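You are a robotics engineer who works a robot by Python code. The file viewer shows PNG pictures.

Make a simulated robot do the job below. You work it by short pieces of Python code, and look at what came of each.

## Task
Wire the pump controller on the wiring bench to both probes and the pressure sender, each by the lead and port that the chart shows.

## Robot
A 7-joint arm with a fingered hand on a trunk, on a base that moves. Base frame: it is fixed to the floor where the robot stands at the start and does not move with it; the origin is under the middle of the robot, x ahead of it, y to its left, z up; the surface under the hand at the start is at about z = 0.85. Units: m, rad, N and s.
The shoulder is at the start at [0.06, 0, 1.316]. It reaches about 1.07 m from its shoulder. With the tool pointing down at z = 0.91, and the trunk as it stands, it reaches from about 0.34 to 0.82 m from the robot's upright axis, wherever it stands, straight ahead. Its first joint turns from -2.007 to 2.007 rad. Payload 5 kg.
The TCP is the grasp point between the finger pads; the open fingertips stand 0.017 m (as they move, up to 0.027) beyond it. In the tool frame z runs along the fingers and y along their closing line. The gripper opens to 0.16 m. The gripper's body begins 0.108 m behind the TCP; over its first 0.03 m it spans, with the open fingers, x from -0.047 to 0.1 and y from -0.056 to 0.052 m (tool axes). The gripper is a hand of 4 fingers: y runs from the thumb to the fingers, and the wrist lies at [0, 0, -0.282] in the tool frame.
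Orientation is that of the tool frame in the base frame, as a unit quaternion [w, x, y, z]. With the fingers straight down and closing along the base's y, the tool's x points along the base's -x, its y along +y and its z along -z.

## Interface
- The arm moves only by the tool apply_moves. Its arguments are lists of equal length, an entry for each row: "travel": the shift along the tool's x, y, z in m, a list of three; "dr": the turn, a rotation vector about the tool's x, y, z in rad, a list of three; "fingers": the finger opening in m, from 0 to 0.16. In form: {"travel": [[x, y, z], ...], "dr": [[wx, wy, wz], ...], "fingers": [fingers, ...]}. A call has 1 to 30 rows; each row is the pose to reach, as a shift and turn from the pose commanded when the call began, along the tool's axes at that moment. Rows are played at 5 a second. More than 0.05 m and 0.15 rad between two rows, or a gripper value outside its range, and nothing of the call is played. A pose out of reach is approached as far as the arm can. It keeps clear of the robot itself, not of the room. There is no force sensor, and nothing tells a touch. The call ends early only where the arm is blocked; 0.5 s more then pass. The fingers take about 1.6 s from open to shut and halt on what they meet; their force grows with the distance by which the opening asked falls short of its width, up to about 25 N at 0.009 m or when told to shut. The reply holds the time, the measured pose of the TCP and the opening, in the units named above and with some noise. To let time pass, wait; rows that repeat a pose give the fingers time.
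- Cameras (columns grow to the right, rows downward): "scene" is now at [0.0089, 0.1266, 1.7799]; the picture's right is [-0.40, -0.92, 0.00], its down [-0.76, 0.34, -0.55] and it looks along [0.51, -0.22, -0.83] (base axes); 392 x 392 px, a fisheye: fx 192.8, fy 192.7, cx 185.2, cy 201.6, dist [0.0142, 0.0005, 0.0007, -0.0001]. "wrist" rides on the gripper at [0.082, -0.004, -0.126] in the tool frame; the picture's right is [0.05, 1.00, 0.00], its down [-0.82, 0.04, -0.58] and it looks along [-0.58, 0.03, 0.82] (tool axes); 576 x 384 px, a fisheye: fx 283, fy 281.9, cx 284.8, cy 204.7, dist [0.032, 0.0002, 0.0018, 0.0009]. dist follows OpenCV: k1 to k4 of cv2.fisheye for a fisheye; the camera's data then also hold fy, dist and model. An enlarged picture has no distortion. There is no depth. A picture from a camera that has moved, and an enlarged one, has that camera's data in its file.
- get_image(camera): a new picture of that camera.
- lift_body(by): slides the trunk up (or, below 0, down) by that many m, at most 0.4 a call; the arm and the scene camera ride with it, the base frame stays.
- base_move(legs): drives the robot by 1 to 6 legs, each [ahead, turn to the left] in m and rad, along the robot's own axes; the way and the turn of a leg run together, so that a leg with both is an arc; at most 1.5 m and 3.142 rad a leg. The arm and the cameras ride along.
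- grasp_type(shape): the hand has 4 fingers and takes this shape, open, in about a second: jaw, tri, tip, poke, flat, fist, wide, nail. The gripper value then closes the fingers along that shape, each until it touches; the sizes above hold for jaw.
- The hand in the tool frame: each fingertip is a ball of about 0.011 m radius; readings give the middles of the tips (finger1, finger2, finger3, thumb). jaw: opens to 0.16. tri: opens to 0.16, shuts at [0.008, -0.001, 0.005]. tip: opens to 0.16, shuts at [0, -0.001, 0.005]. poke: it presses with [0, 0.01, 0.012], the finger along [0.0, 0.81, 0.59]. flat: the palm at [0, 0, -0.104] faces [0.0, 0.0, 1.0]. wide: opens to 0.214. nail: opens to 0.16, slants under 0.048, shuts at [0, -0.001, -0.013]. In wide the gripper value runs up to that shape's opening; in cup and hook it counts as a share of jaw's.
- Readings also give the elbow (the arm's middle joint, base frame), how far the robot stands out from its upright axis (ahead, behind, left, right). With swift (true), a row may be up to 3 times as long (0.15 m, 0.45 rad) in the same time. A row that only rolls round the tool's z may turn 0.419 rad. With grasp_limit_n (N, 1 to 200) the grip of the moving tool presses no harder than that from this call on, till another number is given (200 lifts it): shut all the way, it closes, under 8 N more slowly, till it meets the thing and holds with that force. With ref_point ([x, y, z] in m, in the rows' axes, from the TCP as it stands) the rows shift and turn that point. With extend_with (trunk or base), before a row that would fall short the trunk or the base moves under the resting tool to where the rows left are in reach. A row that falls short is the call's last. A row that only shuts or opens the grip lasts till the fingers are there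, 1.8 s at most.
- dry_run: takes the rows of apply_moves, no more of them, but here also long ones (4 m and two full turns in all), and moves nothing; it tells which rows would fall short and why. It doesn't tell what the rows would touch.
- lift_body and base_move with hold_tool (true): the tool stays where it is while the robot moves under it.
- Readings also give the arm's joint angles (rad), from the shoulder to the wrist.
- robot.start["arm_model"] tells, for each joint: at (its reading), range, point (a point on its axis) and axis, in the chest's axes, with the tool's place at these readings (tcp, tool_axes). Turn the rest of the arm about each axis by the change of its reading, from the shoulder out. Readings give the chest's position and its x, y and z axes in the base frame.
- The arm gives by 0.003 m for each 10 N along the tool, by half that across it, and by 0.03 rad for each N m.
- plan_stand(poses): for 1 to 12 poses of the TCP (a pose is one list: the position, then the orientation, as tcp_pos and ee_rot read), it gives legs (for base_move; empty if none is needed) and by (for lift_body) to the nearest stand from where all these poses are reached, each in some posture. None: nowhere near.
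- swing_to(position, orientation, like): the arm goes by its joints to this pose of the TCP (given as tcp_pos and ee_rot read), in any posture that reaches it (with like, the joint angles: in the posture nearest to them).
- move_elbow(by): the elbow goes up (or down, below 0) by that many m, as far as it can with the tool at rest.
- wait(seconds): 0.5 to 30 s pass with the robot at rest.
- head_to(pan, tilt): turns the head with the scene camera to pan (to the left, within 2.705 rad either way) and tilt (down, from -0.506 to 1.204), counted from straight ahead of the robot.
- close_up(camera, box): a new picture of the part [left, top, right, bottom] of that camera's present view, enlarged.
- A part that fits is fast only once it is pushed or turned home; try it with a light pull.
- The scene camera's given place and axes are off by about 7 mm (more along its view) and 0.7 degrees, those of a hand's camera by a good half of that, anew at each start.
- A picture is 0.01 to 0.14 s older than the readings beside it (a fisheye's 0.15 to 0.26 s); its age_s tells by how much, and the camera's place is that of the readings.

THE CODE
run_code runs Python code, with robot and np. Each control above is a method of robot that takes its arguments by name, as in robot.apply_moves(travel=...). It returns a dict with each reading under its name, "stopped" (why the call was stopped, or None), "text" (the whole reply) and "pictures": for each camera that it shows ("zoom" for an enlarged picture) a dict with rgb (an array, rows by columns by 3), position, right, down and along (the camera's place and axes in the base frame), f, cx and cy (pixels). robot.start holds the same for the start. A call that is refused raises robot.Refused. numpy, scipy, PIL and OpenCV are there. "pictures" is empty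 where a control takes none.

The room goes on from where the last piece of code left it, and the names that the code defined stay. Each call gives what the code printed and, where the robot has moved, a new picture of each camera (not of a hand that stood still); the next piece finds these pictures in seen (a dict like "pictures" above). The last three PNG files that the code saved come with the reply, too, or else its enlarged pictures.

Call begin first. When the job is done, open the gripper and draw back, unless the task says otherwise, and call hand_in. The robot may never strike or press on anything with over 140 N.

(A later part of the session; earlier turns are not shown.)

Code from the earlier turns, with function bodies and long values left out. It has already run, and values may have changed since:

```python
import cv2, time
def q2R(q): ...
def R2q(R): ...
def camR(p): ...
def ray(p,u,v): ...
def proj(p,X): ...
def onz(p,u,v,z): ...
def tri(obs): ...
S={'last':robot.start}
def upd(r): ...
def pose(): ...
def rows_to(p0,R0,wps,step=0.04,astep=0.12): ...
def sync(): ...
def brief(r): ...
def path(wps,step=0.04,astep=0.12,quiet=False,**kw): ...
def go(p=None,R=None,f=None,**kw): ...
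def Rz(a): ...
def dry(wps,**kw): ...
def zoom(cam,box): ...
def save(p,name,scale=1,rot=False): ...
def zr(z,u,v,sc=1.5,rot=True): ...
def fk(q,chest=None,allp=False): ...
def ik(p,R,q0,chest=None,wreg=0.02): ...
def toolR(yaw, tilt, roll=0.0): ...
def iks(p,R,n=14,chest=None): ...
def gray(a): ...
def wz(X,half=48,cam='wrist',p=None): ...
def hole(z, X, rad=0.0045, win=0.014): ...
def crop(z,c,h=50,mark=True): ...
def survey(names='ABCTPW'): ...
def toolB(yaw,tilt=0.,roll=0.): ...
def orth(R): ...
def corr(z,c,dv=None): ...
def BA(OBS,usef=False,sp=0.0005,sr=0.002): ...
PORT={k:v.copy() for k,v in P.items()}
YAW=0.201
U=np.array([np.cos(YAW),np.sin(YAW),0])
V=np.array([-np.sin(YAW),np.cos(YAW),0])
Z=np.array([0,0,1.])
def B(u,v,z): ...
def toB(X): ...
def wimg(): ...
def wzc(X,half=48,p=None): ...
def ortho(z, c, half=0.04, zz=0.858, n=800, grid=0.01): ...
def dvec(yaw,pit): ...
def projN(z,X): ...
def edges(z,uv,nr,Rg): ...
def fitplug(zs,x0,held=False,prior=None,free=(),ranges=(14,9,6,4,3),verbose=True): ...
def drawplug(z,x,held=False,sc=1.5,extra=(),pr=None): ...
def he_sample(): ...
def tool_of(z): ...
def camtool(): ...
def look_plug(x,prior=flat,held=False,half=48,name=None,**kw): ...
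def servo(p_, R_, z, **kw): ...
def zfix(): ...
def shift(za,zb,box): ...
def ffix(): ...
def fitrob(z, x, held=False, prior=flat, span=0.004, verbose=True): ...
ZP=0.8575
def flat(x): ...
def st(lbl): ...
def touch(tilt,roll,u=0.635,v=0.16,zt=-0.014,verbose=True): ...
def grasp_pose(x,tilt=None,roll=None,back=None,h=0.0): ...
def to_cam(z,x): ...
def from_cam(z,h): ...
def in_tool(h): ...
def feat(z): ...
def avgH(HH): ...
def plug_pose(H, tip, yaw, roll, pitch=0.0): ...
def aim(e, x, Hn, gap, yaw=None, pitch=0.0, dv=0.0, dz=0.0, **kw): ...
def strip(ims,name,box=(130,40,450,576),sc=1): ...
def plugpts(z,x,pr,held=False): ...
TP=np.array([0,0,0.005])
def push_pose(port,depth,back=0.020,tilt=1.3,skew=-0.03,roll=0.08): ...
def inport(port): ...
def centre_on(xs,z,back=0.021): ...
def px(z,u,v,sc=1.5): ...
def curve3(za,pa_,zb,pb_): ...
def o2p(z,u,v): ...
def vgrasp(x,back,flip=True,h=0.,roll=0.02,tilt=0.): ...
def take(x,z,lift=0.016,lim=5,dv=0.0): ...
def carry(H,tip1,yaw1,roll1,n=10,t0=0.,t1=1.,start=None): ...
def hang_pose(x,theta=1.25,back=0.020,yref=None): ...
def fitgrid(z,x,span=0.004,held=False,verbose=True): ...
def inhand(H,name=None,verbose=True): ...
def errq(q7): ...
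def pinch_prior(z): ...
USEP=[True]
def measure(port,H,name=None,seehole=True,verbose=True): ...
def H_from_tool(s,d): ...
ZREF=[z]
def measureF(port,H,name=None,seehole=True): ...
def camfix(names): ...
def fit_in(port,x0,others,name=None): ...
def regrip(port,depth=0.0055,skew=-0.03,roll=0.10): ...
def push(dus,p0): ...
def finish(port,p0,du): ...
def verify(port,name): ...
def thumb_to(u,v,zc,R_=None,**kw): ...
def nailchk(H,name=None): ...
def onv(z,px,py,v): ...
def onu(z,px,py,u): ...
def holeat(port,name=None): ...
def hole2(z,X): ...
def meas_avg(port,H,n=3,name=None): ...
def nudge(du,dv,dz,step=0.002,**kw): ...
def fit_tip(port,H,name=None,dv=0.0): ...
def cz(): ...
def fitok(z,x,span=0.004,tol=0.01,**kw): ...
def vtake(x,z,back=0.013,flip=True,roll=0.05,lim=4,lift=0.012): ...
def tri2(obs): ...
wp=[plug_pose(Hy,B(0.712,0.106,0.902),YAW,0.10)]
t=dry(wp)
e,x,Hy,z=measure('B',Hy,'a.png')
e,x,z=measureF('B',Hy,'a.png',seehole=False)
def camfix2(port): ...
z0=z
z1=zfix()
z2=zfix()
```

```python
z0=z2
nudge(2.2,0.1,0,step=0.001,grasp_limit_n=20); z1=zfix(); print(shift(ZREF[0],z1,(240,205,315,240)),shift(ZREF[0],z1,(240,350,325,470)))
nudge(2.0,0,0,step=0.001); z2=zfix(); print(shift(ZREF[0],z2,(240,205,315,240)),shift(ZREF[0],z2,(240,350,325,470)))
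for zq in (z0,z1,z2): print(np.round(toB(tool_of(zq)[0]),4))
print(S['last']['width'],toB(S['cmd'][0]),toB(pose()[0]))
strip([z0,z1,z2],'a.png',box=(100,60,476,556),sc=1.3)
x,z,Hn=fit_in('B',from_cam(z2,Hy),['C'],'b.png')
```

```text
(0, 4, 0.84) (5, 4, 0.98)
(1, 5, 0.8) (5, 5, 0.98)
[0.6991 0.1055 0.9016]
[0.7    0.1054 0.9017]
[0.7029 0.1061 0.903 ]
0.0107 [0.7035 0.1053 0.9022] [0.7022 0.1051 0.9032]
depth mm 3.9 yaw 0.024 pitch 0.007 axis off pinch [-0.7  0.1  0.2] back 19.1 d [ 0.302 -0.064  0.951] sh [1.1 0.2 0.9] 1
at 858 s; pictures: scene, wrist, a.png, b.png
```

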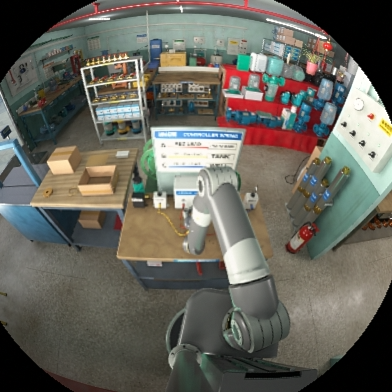

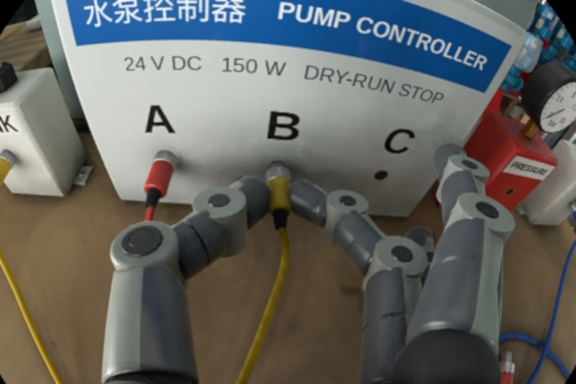

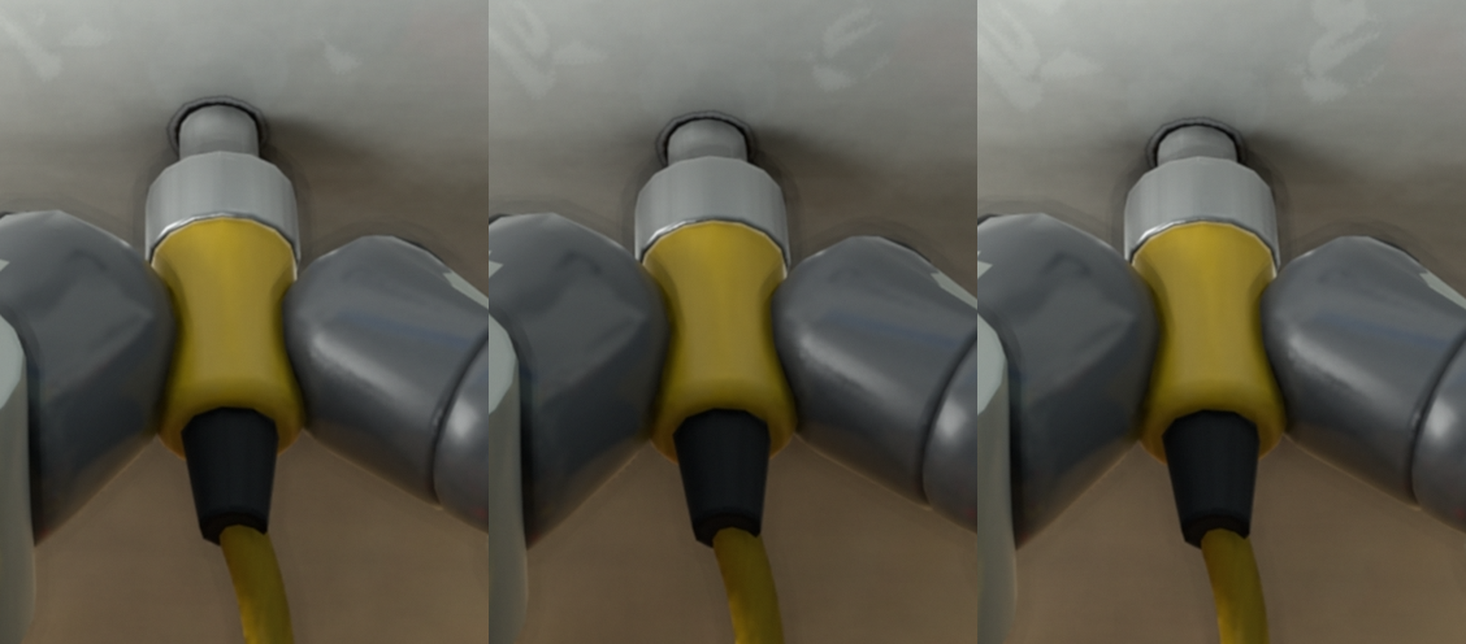

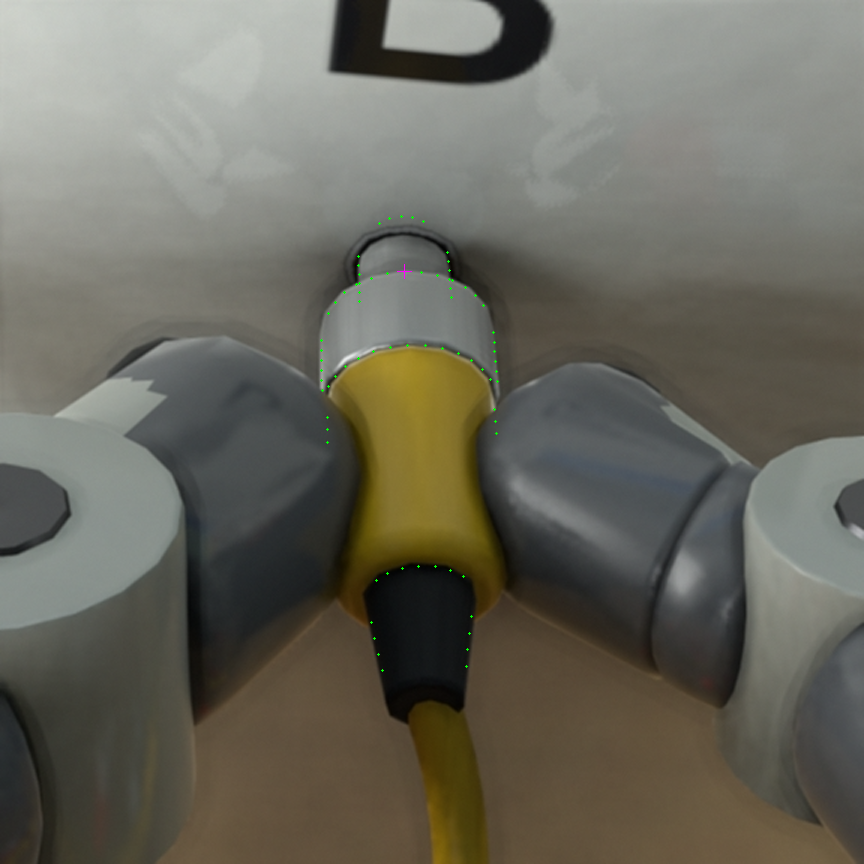

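```python
nudge(2.3,0.4,0,step=0.001)
x,z,Hn=fit_in('B',x,['C'],'b.png')
dep=(x[:3]-PORT['B'])@U+0.011; print(dep)
```

```text
depth mm 5.7 yaw 0.023 pitch 0.022 axis off pinch [-0.7  0.1  0.2] back 19.0 d [ 0.319 -0.065  0.946] sh [-0.4 -0.9  0.3] 1
0.005301153673394338
at 859 s; pictures: scene, wrist, b.png
```

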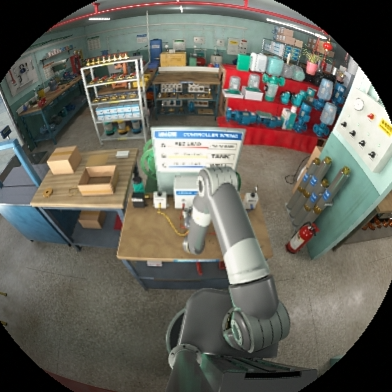

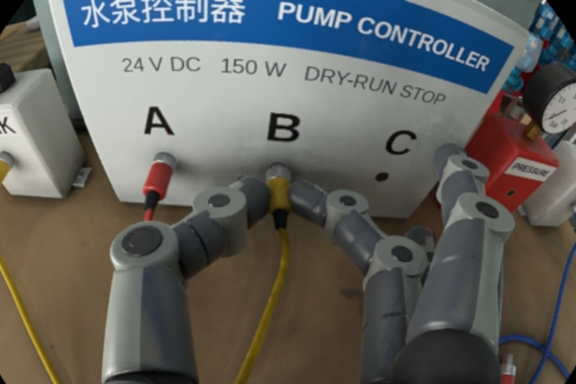

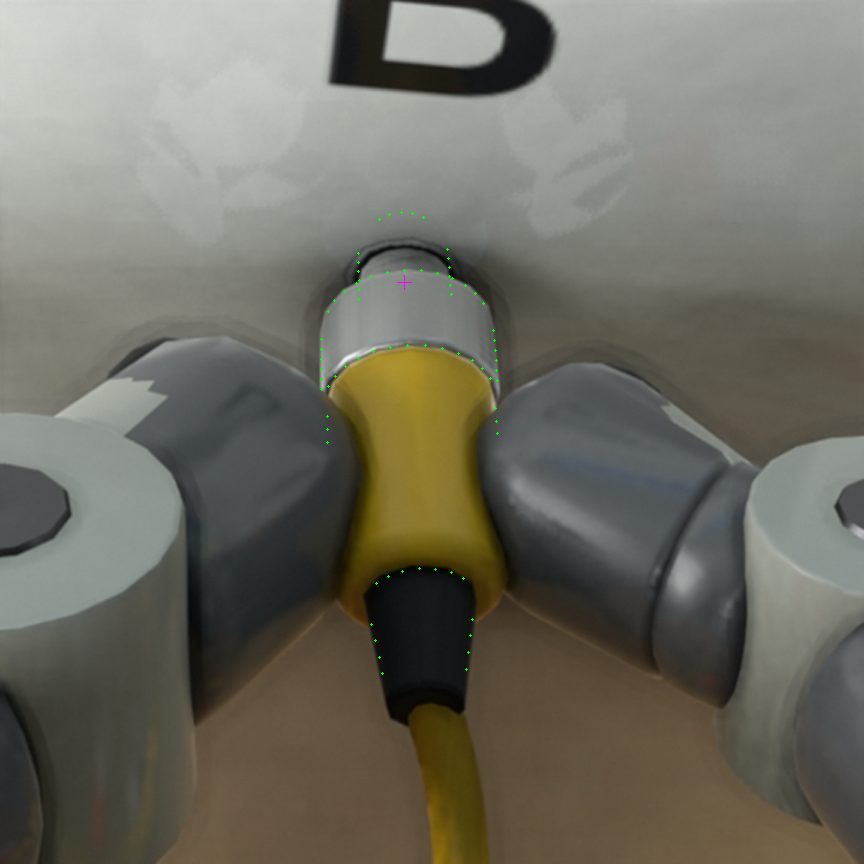

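```python
ims,left=regrip('B',0.0057,skew=-0.03,roll=0.10); print('left',left)
p0=S['cmd'][0].copy(); ims+=push([0.007,0.0105],p0)
strip(ims,'a.png',box=(130,60,450,556),sc=1.2)
```

```text
shoulder(uvz) [0.7292 0.1063 0.9001] yaw-bench 0.015 pitch -0.000 med res 1.27 n 60 sd [0.1 0.1 0.1 2.9 1. ] {}
centre [ 1.  -1.9 -1.8]
0.0095 [[0.0299, 0.0974, 0.0028], [0.0001, 0.0139, 0.006], [-0.0294, 0.0949, 0.0043], [-0.0002, -0.0163, 0.0033]]
[array([0.7101, 0.0111, 0.9369]), array([0.7075, 0.0914, 0.8991]), array([0.6955, 0.0083, 0.8794]), array([0.7057, 0.1215, 0.8966])]
left 0.003634902077238822
0.007 cam [0.7047 0.1047 0.8986] meas [0.7049 0.104  0.8994] cmd [0.7094 0.1048 0.8999] 0.0098
0.0105 cam [0.7054 0.1048 0.8988] meas [0.7065 0.104  0.8991] cmd [0.7129 0.1048 0.8999] 0.0099
at 870 s; pictures: scene, wrist, a.png
```

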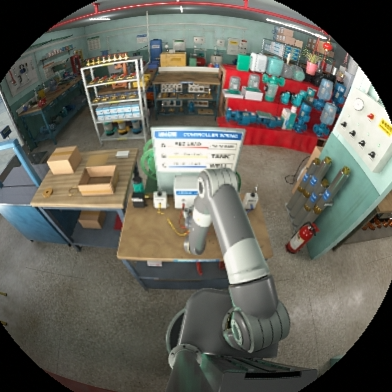

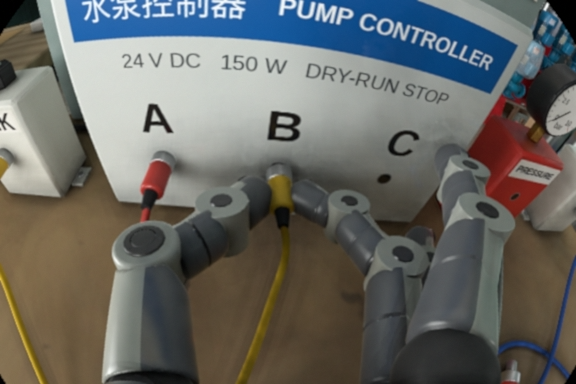

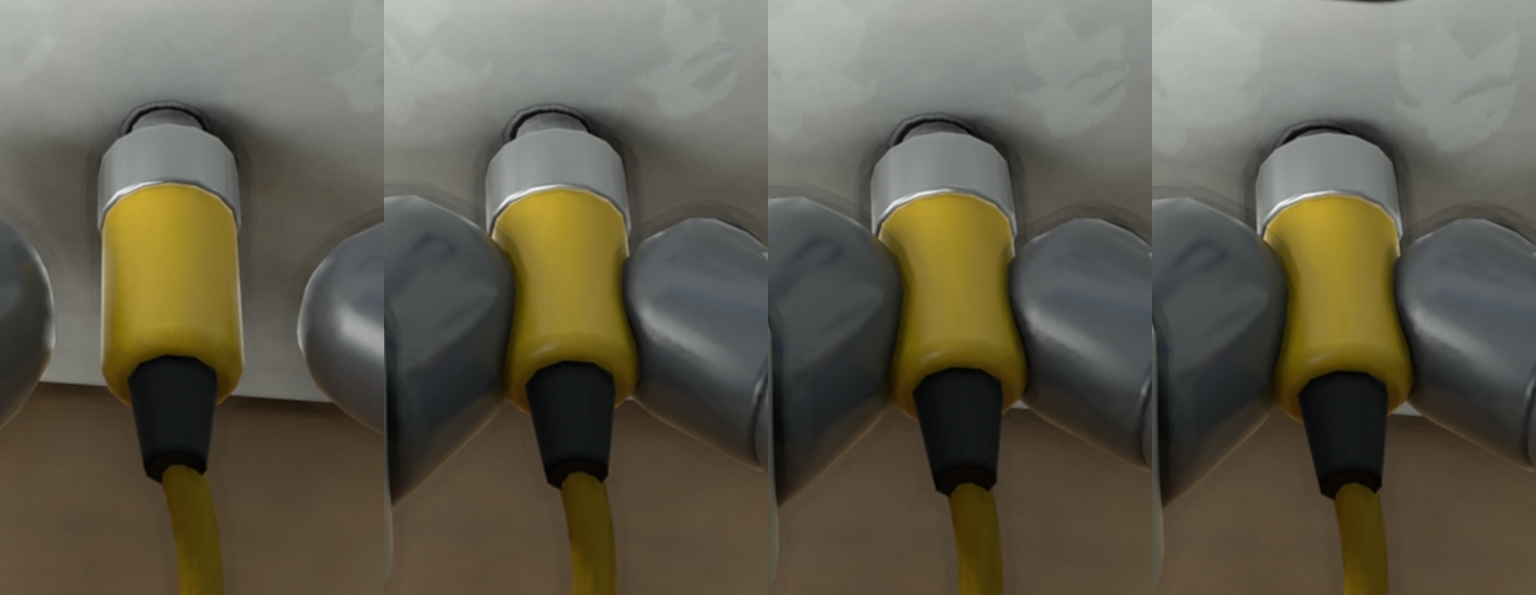

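```python
x,z,Hn=fit_in('B',np.r_[PORT['B']-U*0.003,YAW+0.03,0],['C'],'b.png')
pt,Rt=tool_of(z); print([np.round(toB(pt+Rt@np.array(ft)),4) for ft in S['last']['fingertips']])
```

```text
depth mm 7.2 yaw 0.066 pitch 0.037 axis off pinch [ 1.6  0.8 -0.4] back 18.3 d [ 0.315 -0.091  0.945] sh [-0.5 -0.6 -0.1] 1
[array([0.7151, 0.0119, 0.9355]), array([0.7108, 0.0906, 0.8987]), array([0.6986, 0.0075, 0.879 ]), array([0.709 , 0.1208, 0.8961])]
at 870 s; pictures: b.png
```

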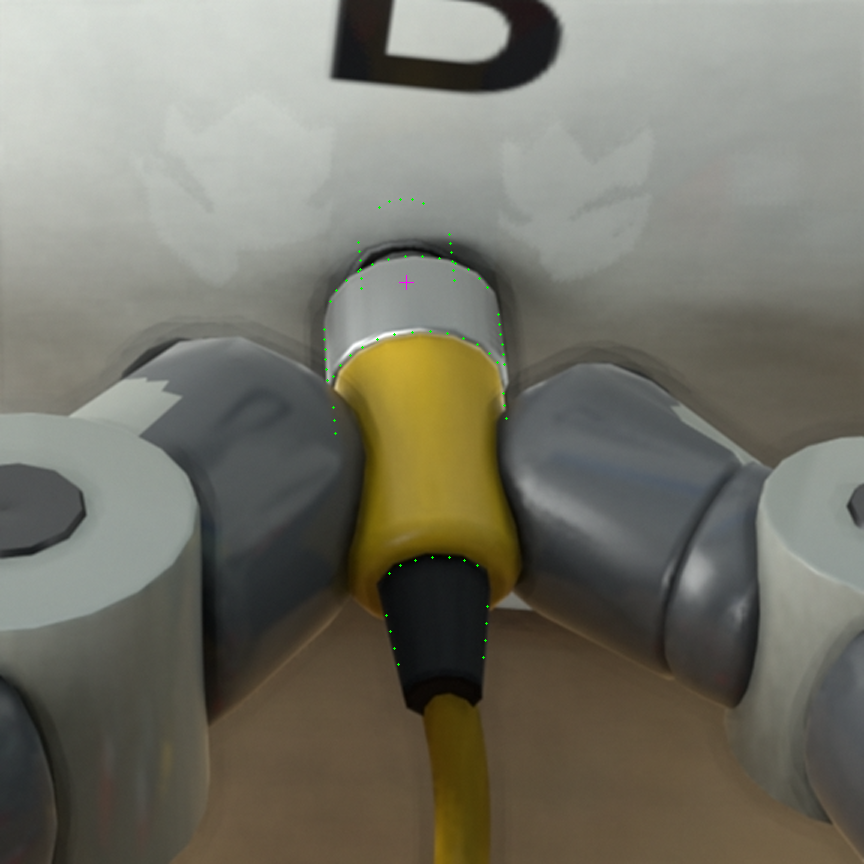

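```python
z0=z
p0=p0+V*0.0018+Z*0.001
ims=[z0]+push([0.006,0.0105],p0)
x,z,Hn=fit_in('B',x,['C'],'b.png')
strip(ims,'a.png',box=(130,60,450,556),sc=1.2)
```

```text
0.006 cam [0.7052 0.1051 0.8994] meas [0.7062 0.1038 0.8999] cmd [0.7084 0.1066 0.9009] 0.0098
0.0105 cam [0.709  0.1067 0.8998] meas [0.7094 0.1053 0.8998] cmd [0.7129 0.1066 0.9009] 0.01
depth mm 5.3 yaw 0.070 pitch -0.005 axis off pinch [ 1.6  1.9 -0.3] back 13.3 d [ 0.275 -0.103  0.956] sh [0.1 0.1 0.1] 1
at 873 s; pictures: scene, wrist, b.png, a.png
```

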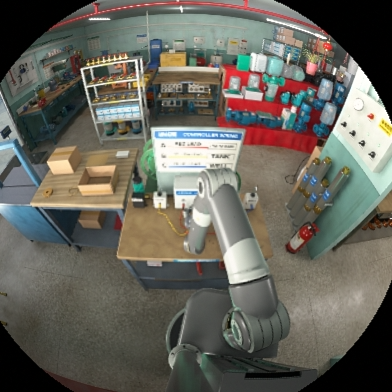

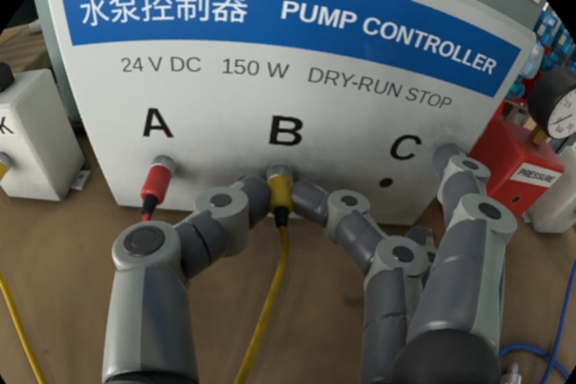

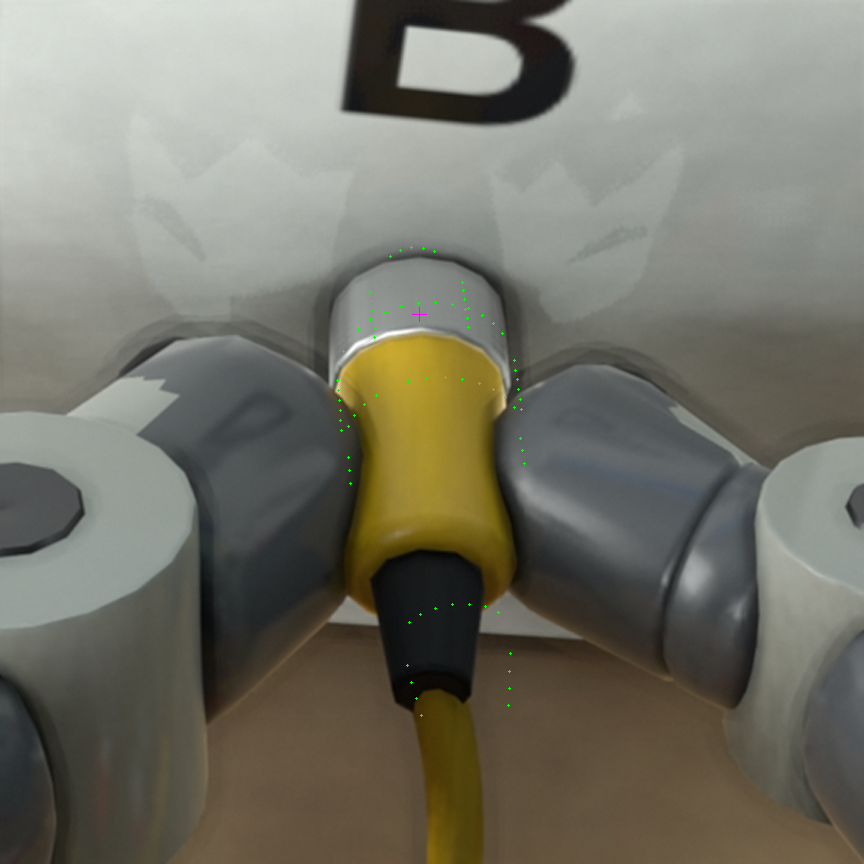

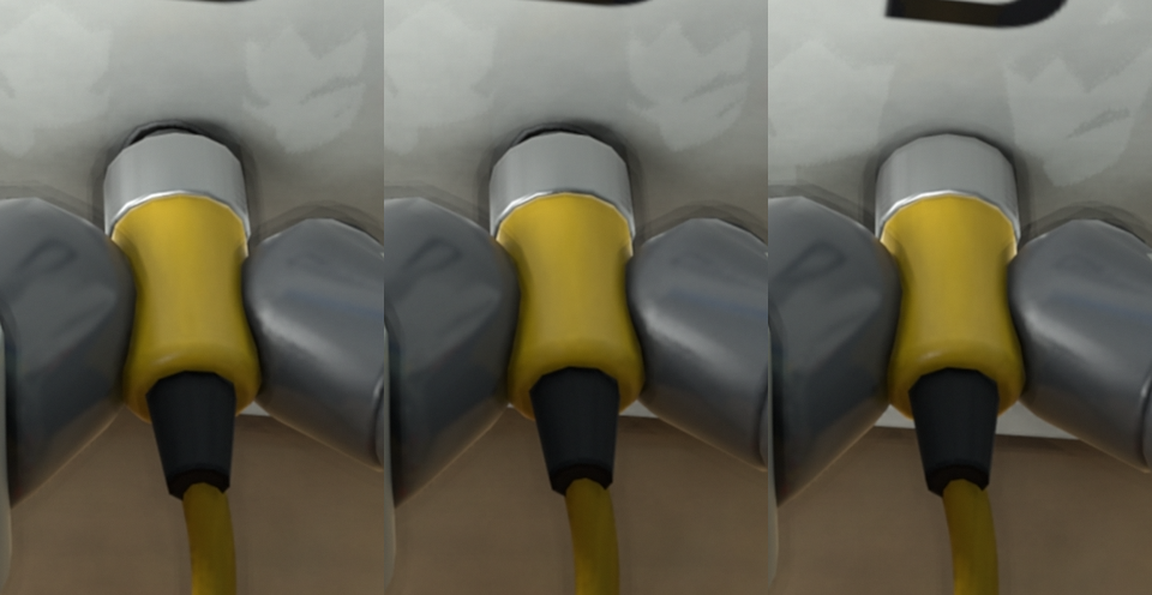

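```python
ims=finish('B',p0,0.0125); strip(ims,'a.png',box=(130,60,450,556),sc=1.2)
verify('B','b.png'); save(wimg(),'w0.png',2)
```

```text
0.0125 cam [0.7108 0.1071 0.8993] meas [0.7113 0.1059 0.8988] cmd [0.7149 0.1066 0.9009] 0.01
0.00582514736128237 cam [0.7092 0.106  0.9012] meas [0.7089 0.1053 0.901 ] cmd [0.7082 0.1066 0.9009] 0.0094
shoulder(uvz) [0.7338 0.1072 0.9001] yaw-bench -0.006 pitch -0.000 med res 0.53 n 62 sd [0.  0.1 0.  3.2 1. ] {}
at 883 s; pictures: scene, wrist, a.png, b.png, w0.png
```

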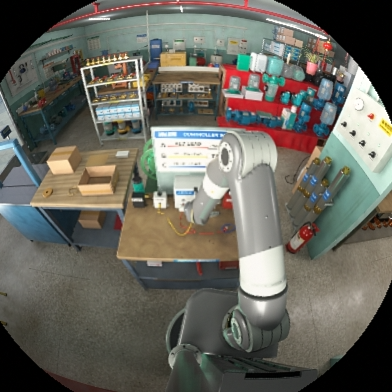

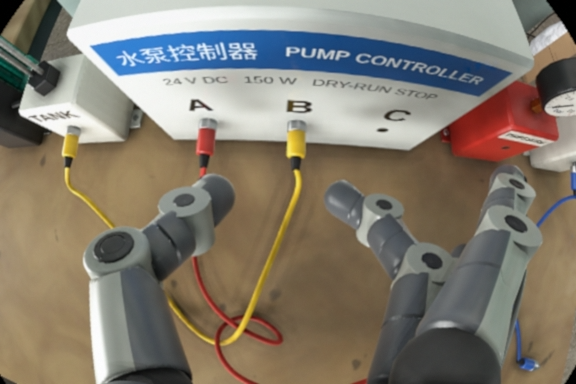

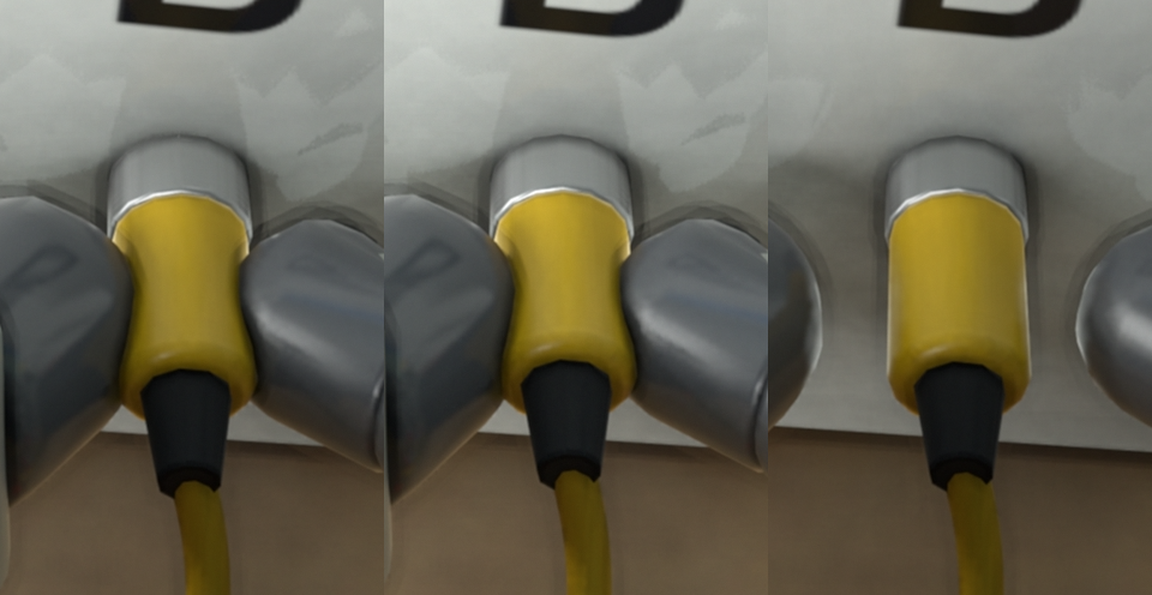

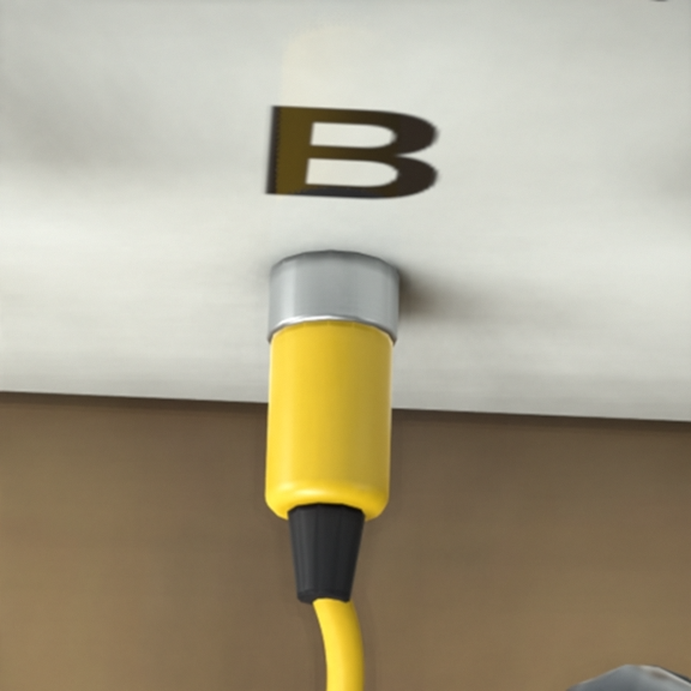

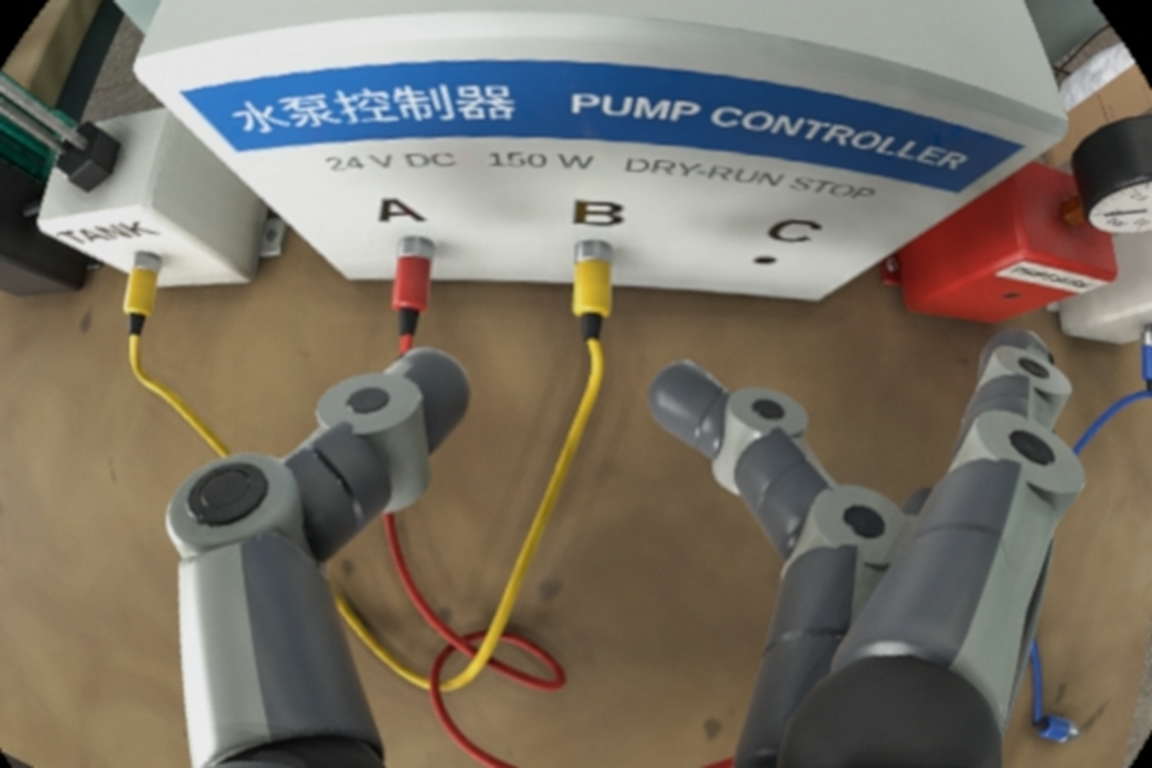

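```python
wp=[(B(0.60,0.09,0.98),toolR(YAW,0.7,0.0)),(B(0.56,-0.09,0.96),toolR(YAW,0.6,0.0))]
t=dry(wp); print(t); assert 'every row' in t
path([(p,R,0.14) for p,R in wp],step=0.03); r=upd(robot.wait(seconds=1.0)); print(r['joint angles'])
z=wimg(); save(z,'w0.png',2); zc=wzc(B(0.59,-0.09,0.855),half=85); save(ortho(zc,[0.59,-0.09],0.07,0.855,900,0.01),'o.png')
```

```text
every row is in reach
fingertips at the last pose, as now bent (base frame): [[0.608, -0.096, 0.989], [0.578, -0.01, 0.954], [0.559, -0.104, 0.954], [0.561, 0.061, 0.957]]
t 885.6 pos [0.5671 0.0257 0.9587] err(mm) [ 0.4  2.1 -1.3] rot err [0.004 0.    0.004] w 0.1394 stopped None
[0.197, 0.654, 0.182, 2.374, 0.017, -0.532, 1.539]
at 887 s; pictures: scene, wrist, w0.png, o.png
```

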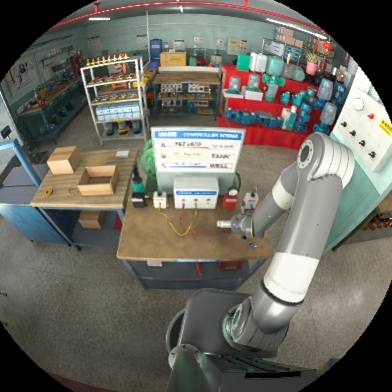

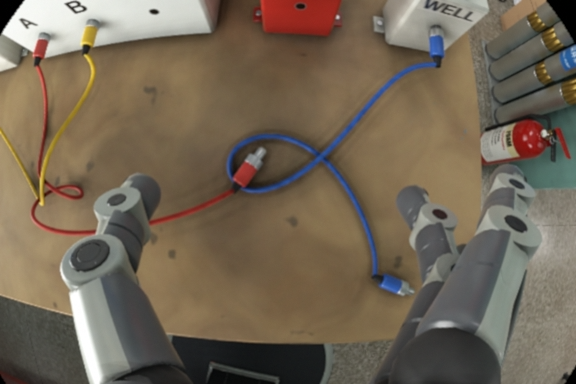

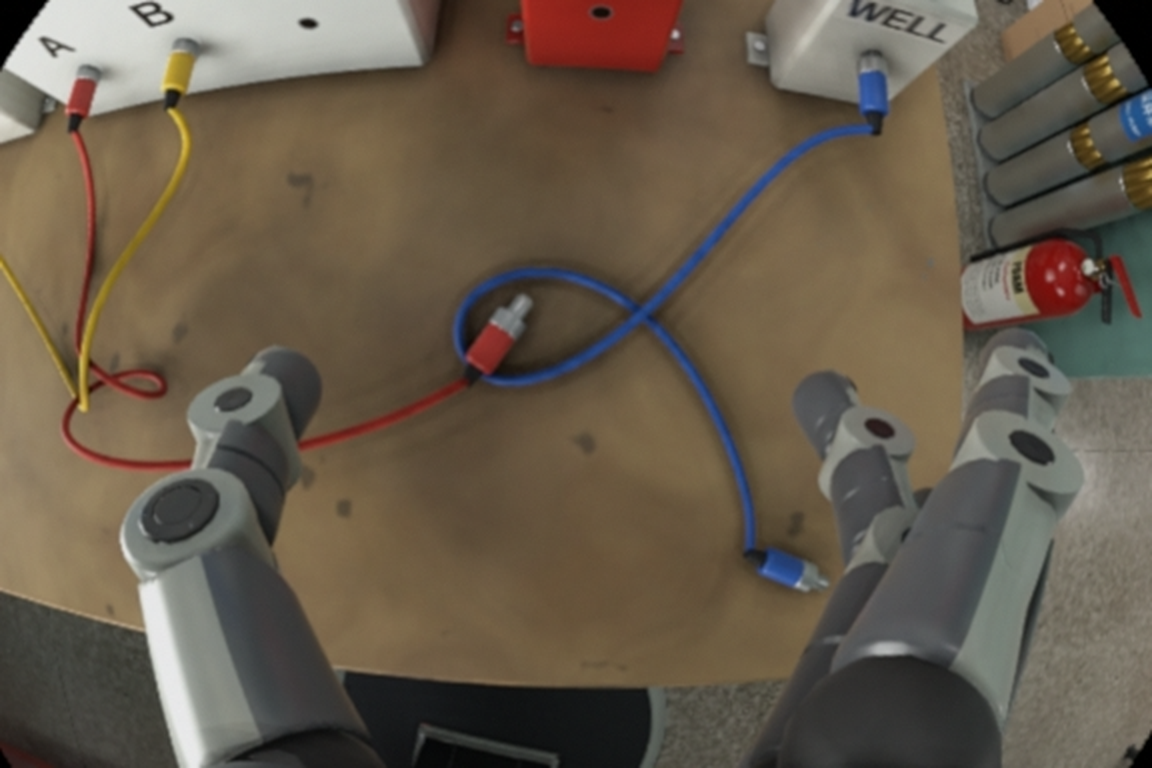

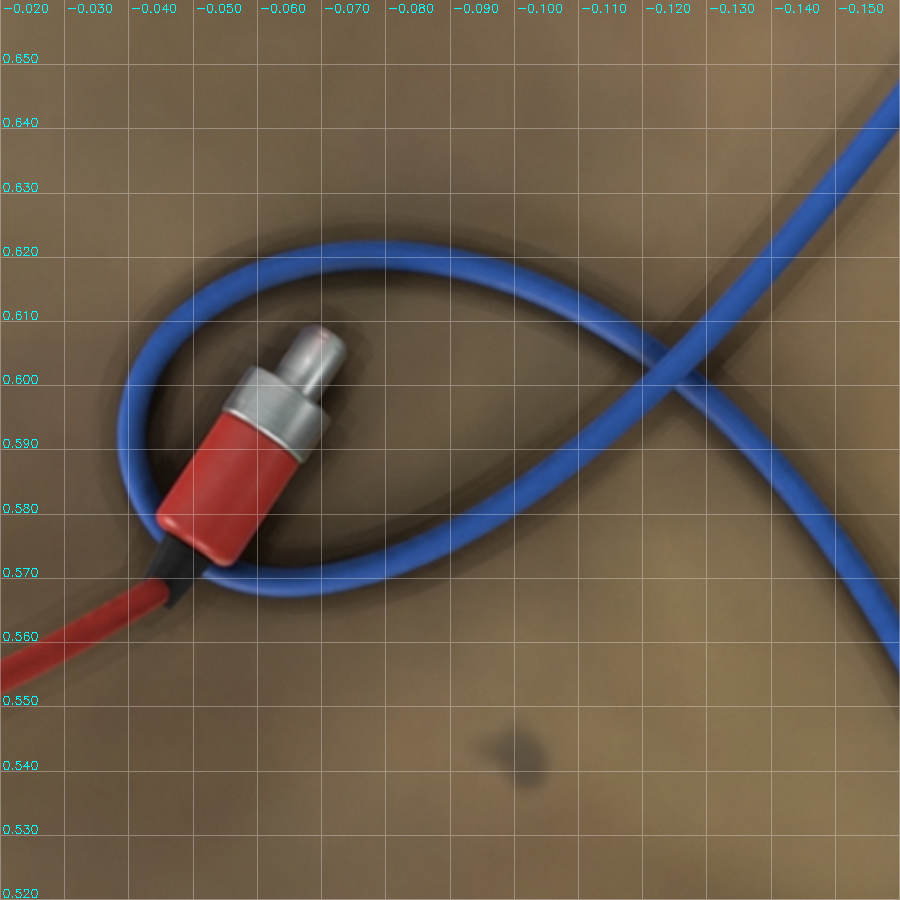

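```python
save(ortho(z,[0.55,0.0],0.12,0.853,900,0.01),'o.png')
r=upd(robot.grasp_type(shape='nail')); S['f']=0.16
def fork(u,v,yaw,h,roll=0.05):
    return vgrasp(np.r_[B(u,v,ZP),YAW+yaw,0],0.0,False,h=h,roll=roll)
wp=[fork(0.549,-0.010,-1.05,0.045)]
t=dry(wp+[fork(0.549,-0.010,-1.05,0.002),fork(0.46,-0.010,-1.3,0.002)]); print(t); assert 'every row' in t
path([(p,R,0.023) for p,R in wp],step=0.03,astep=0.1); r=upd(robot.wait(seconds=1.0)); print(r['joint angles'],r['width'])
z=wimg(); save(z,'w0.png',2); save(ortho(z,[0.56,-0.02],0.06,0.853,800,0.01),'o2.png')
```

```text
every row is in reach
fingertips at the last pose, as now bent (base frame): [[0.355, -0.001, 0.873], [0.371, 0.04, 0.851], [0.33, 0.053, 0.871], [0.534, 0.123, 0.844]]
t 890.6 pos [0.5393 0.0988 0.8952] err(mm) [-0.2 -0.6 -0. ] rot err [-0.003  0.    -0.005] w 0.0233 stopped None
[-0.621, 0.909, -0.482, 1.909, 0.559, 0.634, 1.908] 0.0231
at 892 s; pictures: scene, wrist, o.png, w0.png, o2.png
```

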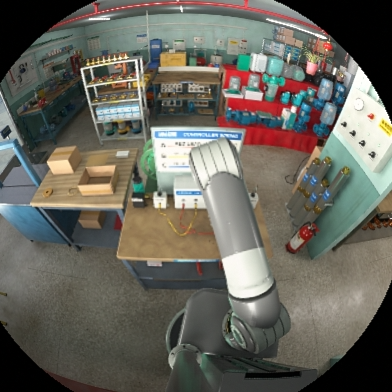

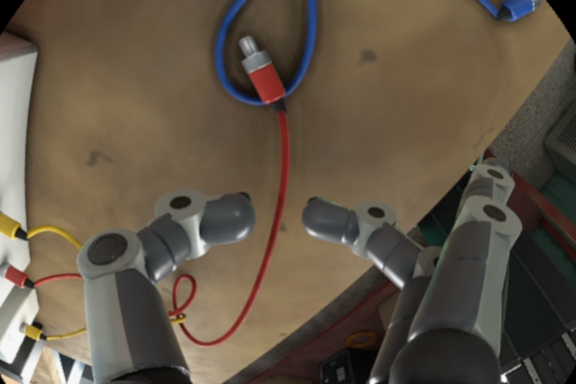

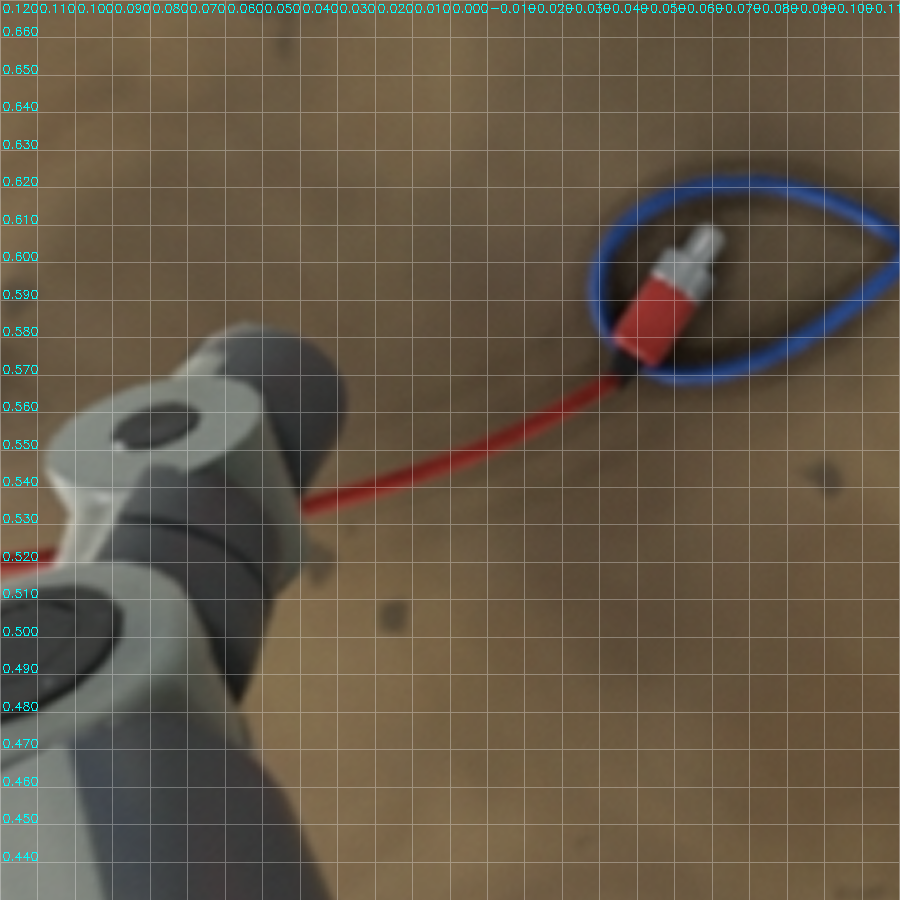

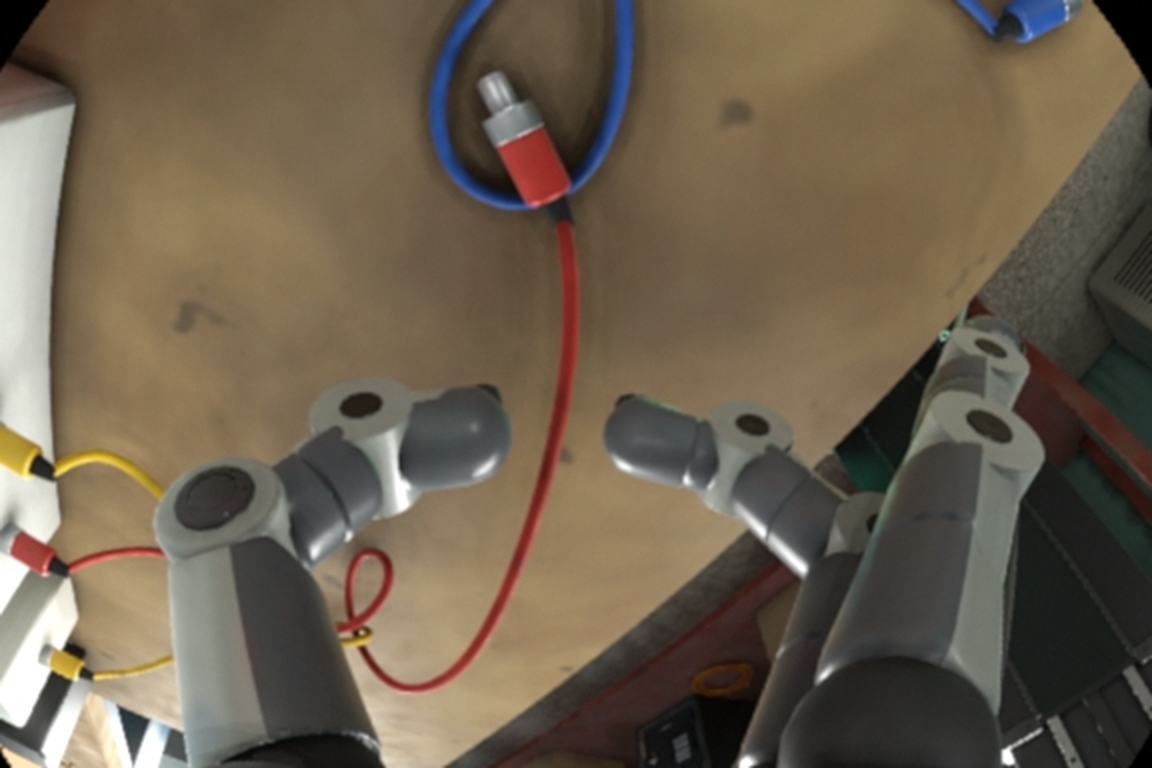

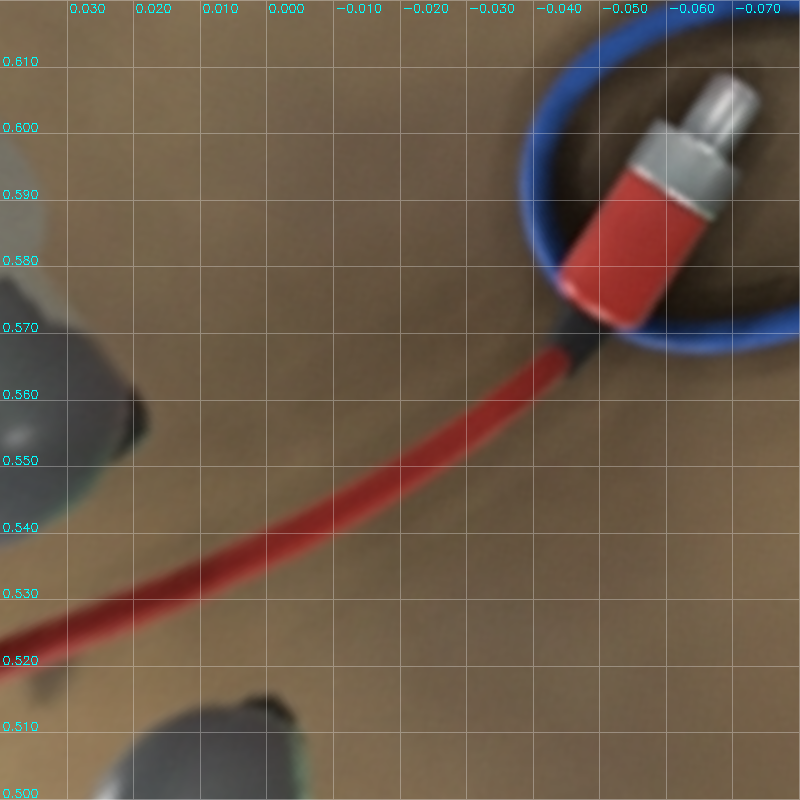

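```python
def redmask(z):
    a=np.asarray(z['rgb']).astype(float); return ((a[...,0]-a[...,1])/(a[...,0]+20)).astype(np.float32)
def cord3d(zs,vs,ur,col=redmask,zr=(0.85,0.92)):
    Ms=[cv2.GaussianBlur(col(z),(0,0),1.5) for z in zs]; out=[]
    for v in vs:
        best=(-9,)
        for u in np.arange(ur[0],ur[1],0.0007):
            for h in np.arange(zr[0],zr[1],0.001):
                X=B(u,v,h); s=0
                for z,M in zip(zs,Ms):
                    a,b=proj(z,X); 
                    s+=cv2.getRectSubPix(M,(1,1),(float(a),float(b)))[0,0] if 0<a<M.shape[1]-1 and 0<b<M.shape[0]-1 else -1
                if s>best[0]: best=(s,u,h)
        out.append((best[1],v,best[2])); print('v %.3f u %.4f z %.4f score %.2f'%(v,best[1],best[2],best[0]/len(zs)))
    return np.array(out)
za=z
pc,Rc=S['cmd']; go(pc+B(-0.06,0.01,0.035),quiet=True,f=0.12); upd(robot.wait(seconds=1.0)); zb=wimg()
go(pc+B(0.0,0.02,0.035),quiet=True); upd(robot.wait(seconds=0.7)); zc=wimg()
save(np.vstack([zb['rgb'],zc['rgb']]),'w0.png',1.6)
```

```text
at 895 s; pictures: scene, wrist, w0.png
```

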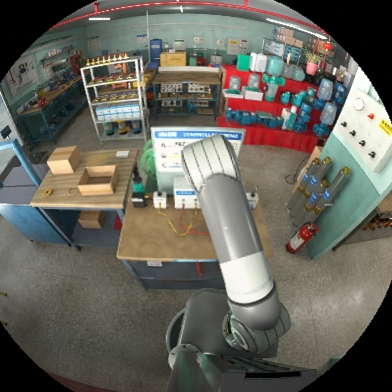

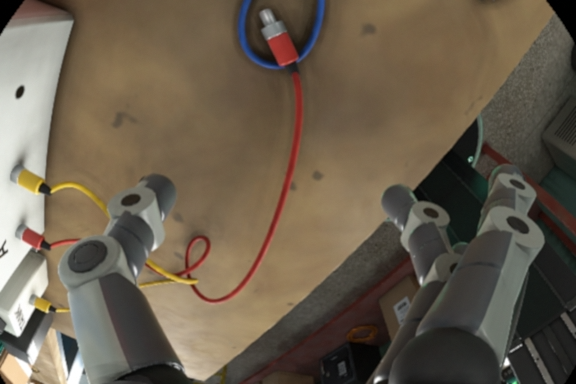

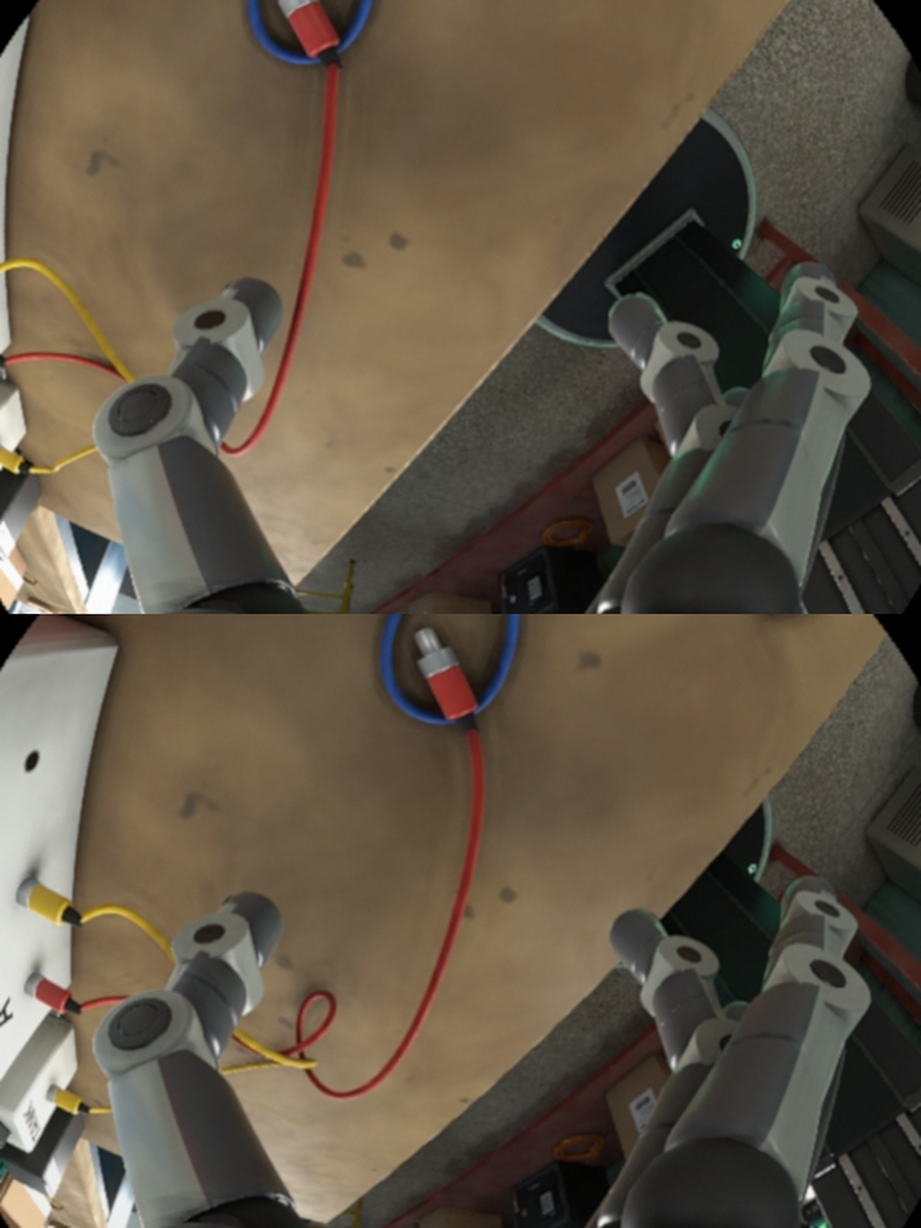

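```python
C3=cord3d([za,zb,zc],[-0.04,-0.03,-0.02,-0.01,0.0,0.02,0.04],(0.52,0.575),zr=(0.85,0.905))
```

```text
v -0.040 u 0.5634 z 0.8710 score 0.58
v -0.030 u 0.5564 z 0.8810 score 0.57
v -0.020 u 0.5515 z 0.8860 score 0.57
v -0.010 u 0.5473 z 0.8900 score 0.56
v 0.000 u 0.5438 z 0.8920 score 0.56
v 0.020 u 0.5382 z 0.8990 score 0.54
v 0.040 u 0.5333 z 0.9040 score 0.51
at 895 s; pictures: none, as the robot has not moved
```

```python
wp=[fork(0.542,0.004,-1.25,0.055)]
t=dry(wp+[fork(0.542,0.004,-1.25,0.013)]); print(t); assert 'every row' in t
path([(p,R,0.034) for p,R in wp],step=0.02); upd(robot.wait(seconds=1.2)); za=wimg()
p_,R_=fork(0.542,0.004,-1.25,0.012); servo(p_,R_,za,step=0.008); r=upd(robot.wait(seconds=0.5)); zb=wimg()
pt,Rt=tool_of(zb); print([np.round(toB(pt+Rt@np.array(ft)),4) for ft in r['fingertips']])
save(np.vstack([za['rgb'],zb['rgb']]),'w0.png',1.6); save(zfix(),'a.png')
```

```text
every row is in reach
fingertips at the last pose, as now bent (base frame): [[0.438, 0.024, 0.884], [0.469, 0.077, 0.861], [0.41, 0.077, 0.882], [0.593, 0.148, 0.855]]
t 895.7 pos [0.5299 0.1131 0.9035] err(mm) [ 0.2  1.3 -1.7] rot err [-0.003  0.     0.002] w 0.0851 stopped None
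t 898.9 pos [0.5282 0.1098 0.8614] err(mm) [-1.5 -0.1 -1. ] rot err [-0.003  0.001  0.006] w 0.0347 stopped None
[array([ 0.4335, -0.0642,  0.8815]), array([ 0.5157, -0.0048,  0.8733]), array([ 0.4186, -0.0062,  0.877 ]), array([0.5696, 0.0137, 0.8727])]
at 899 s; pictures: scene, wrist, w0.png, a.png
```

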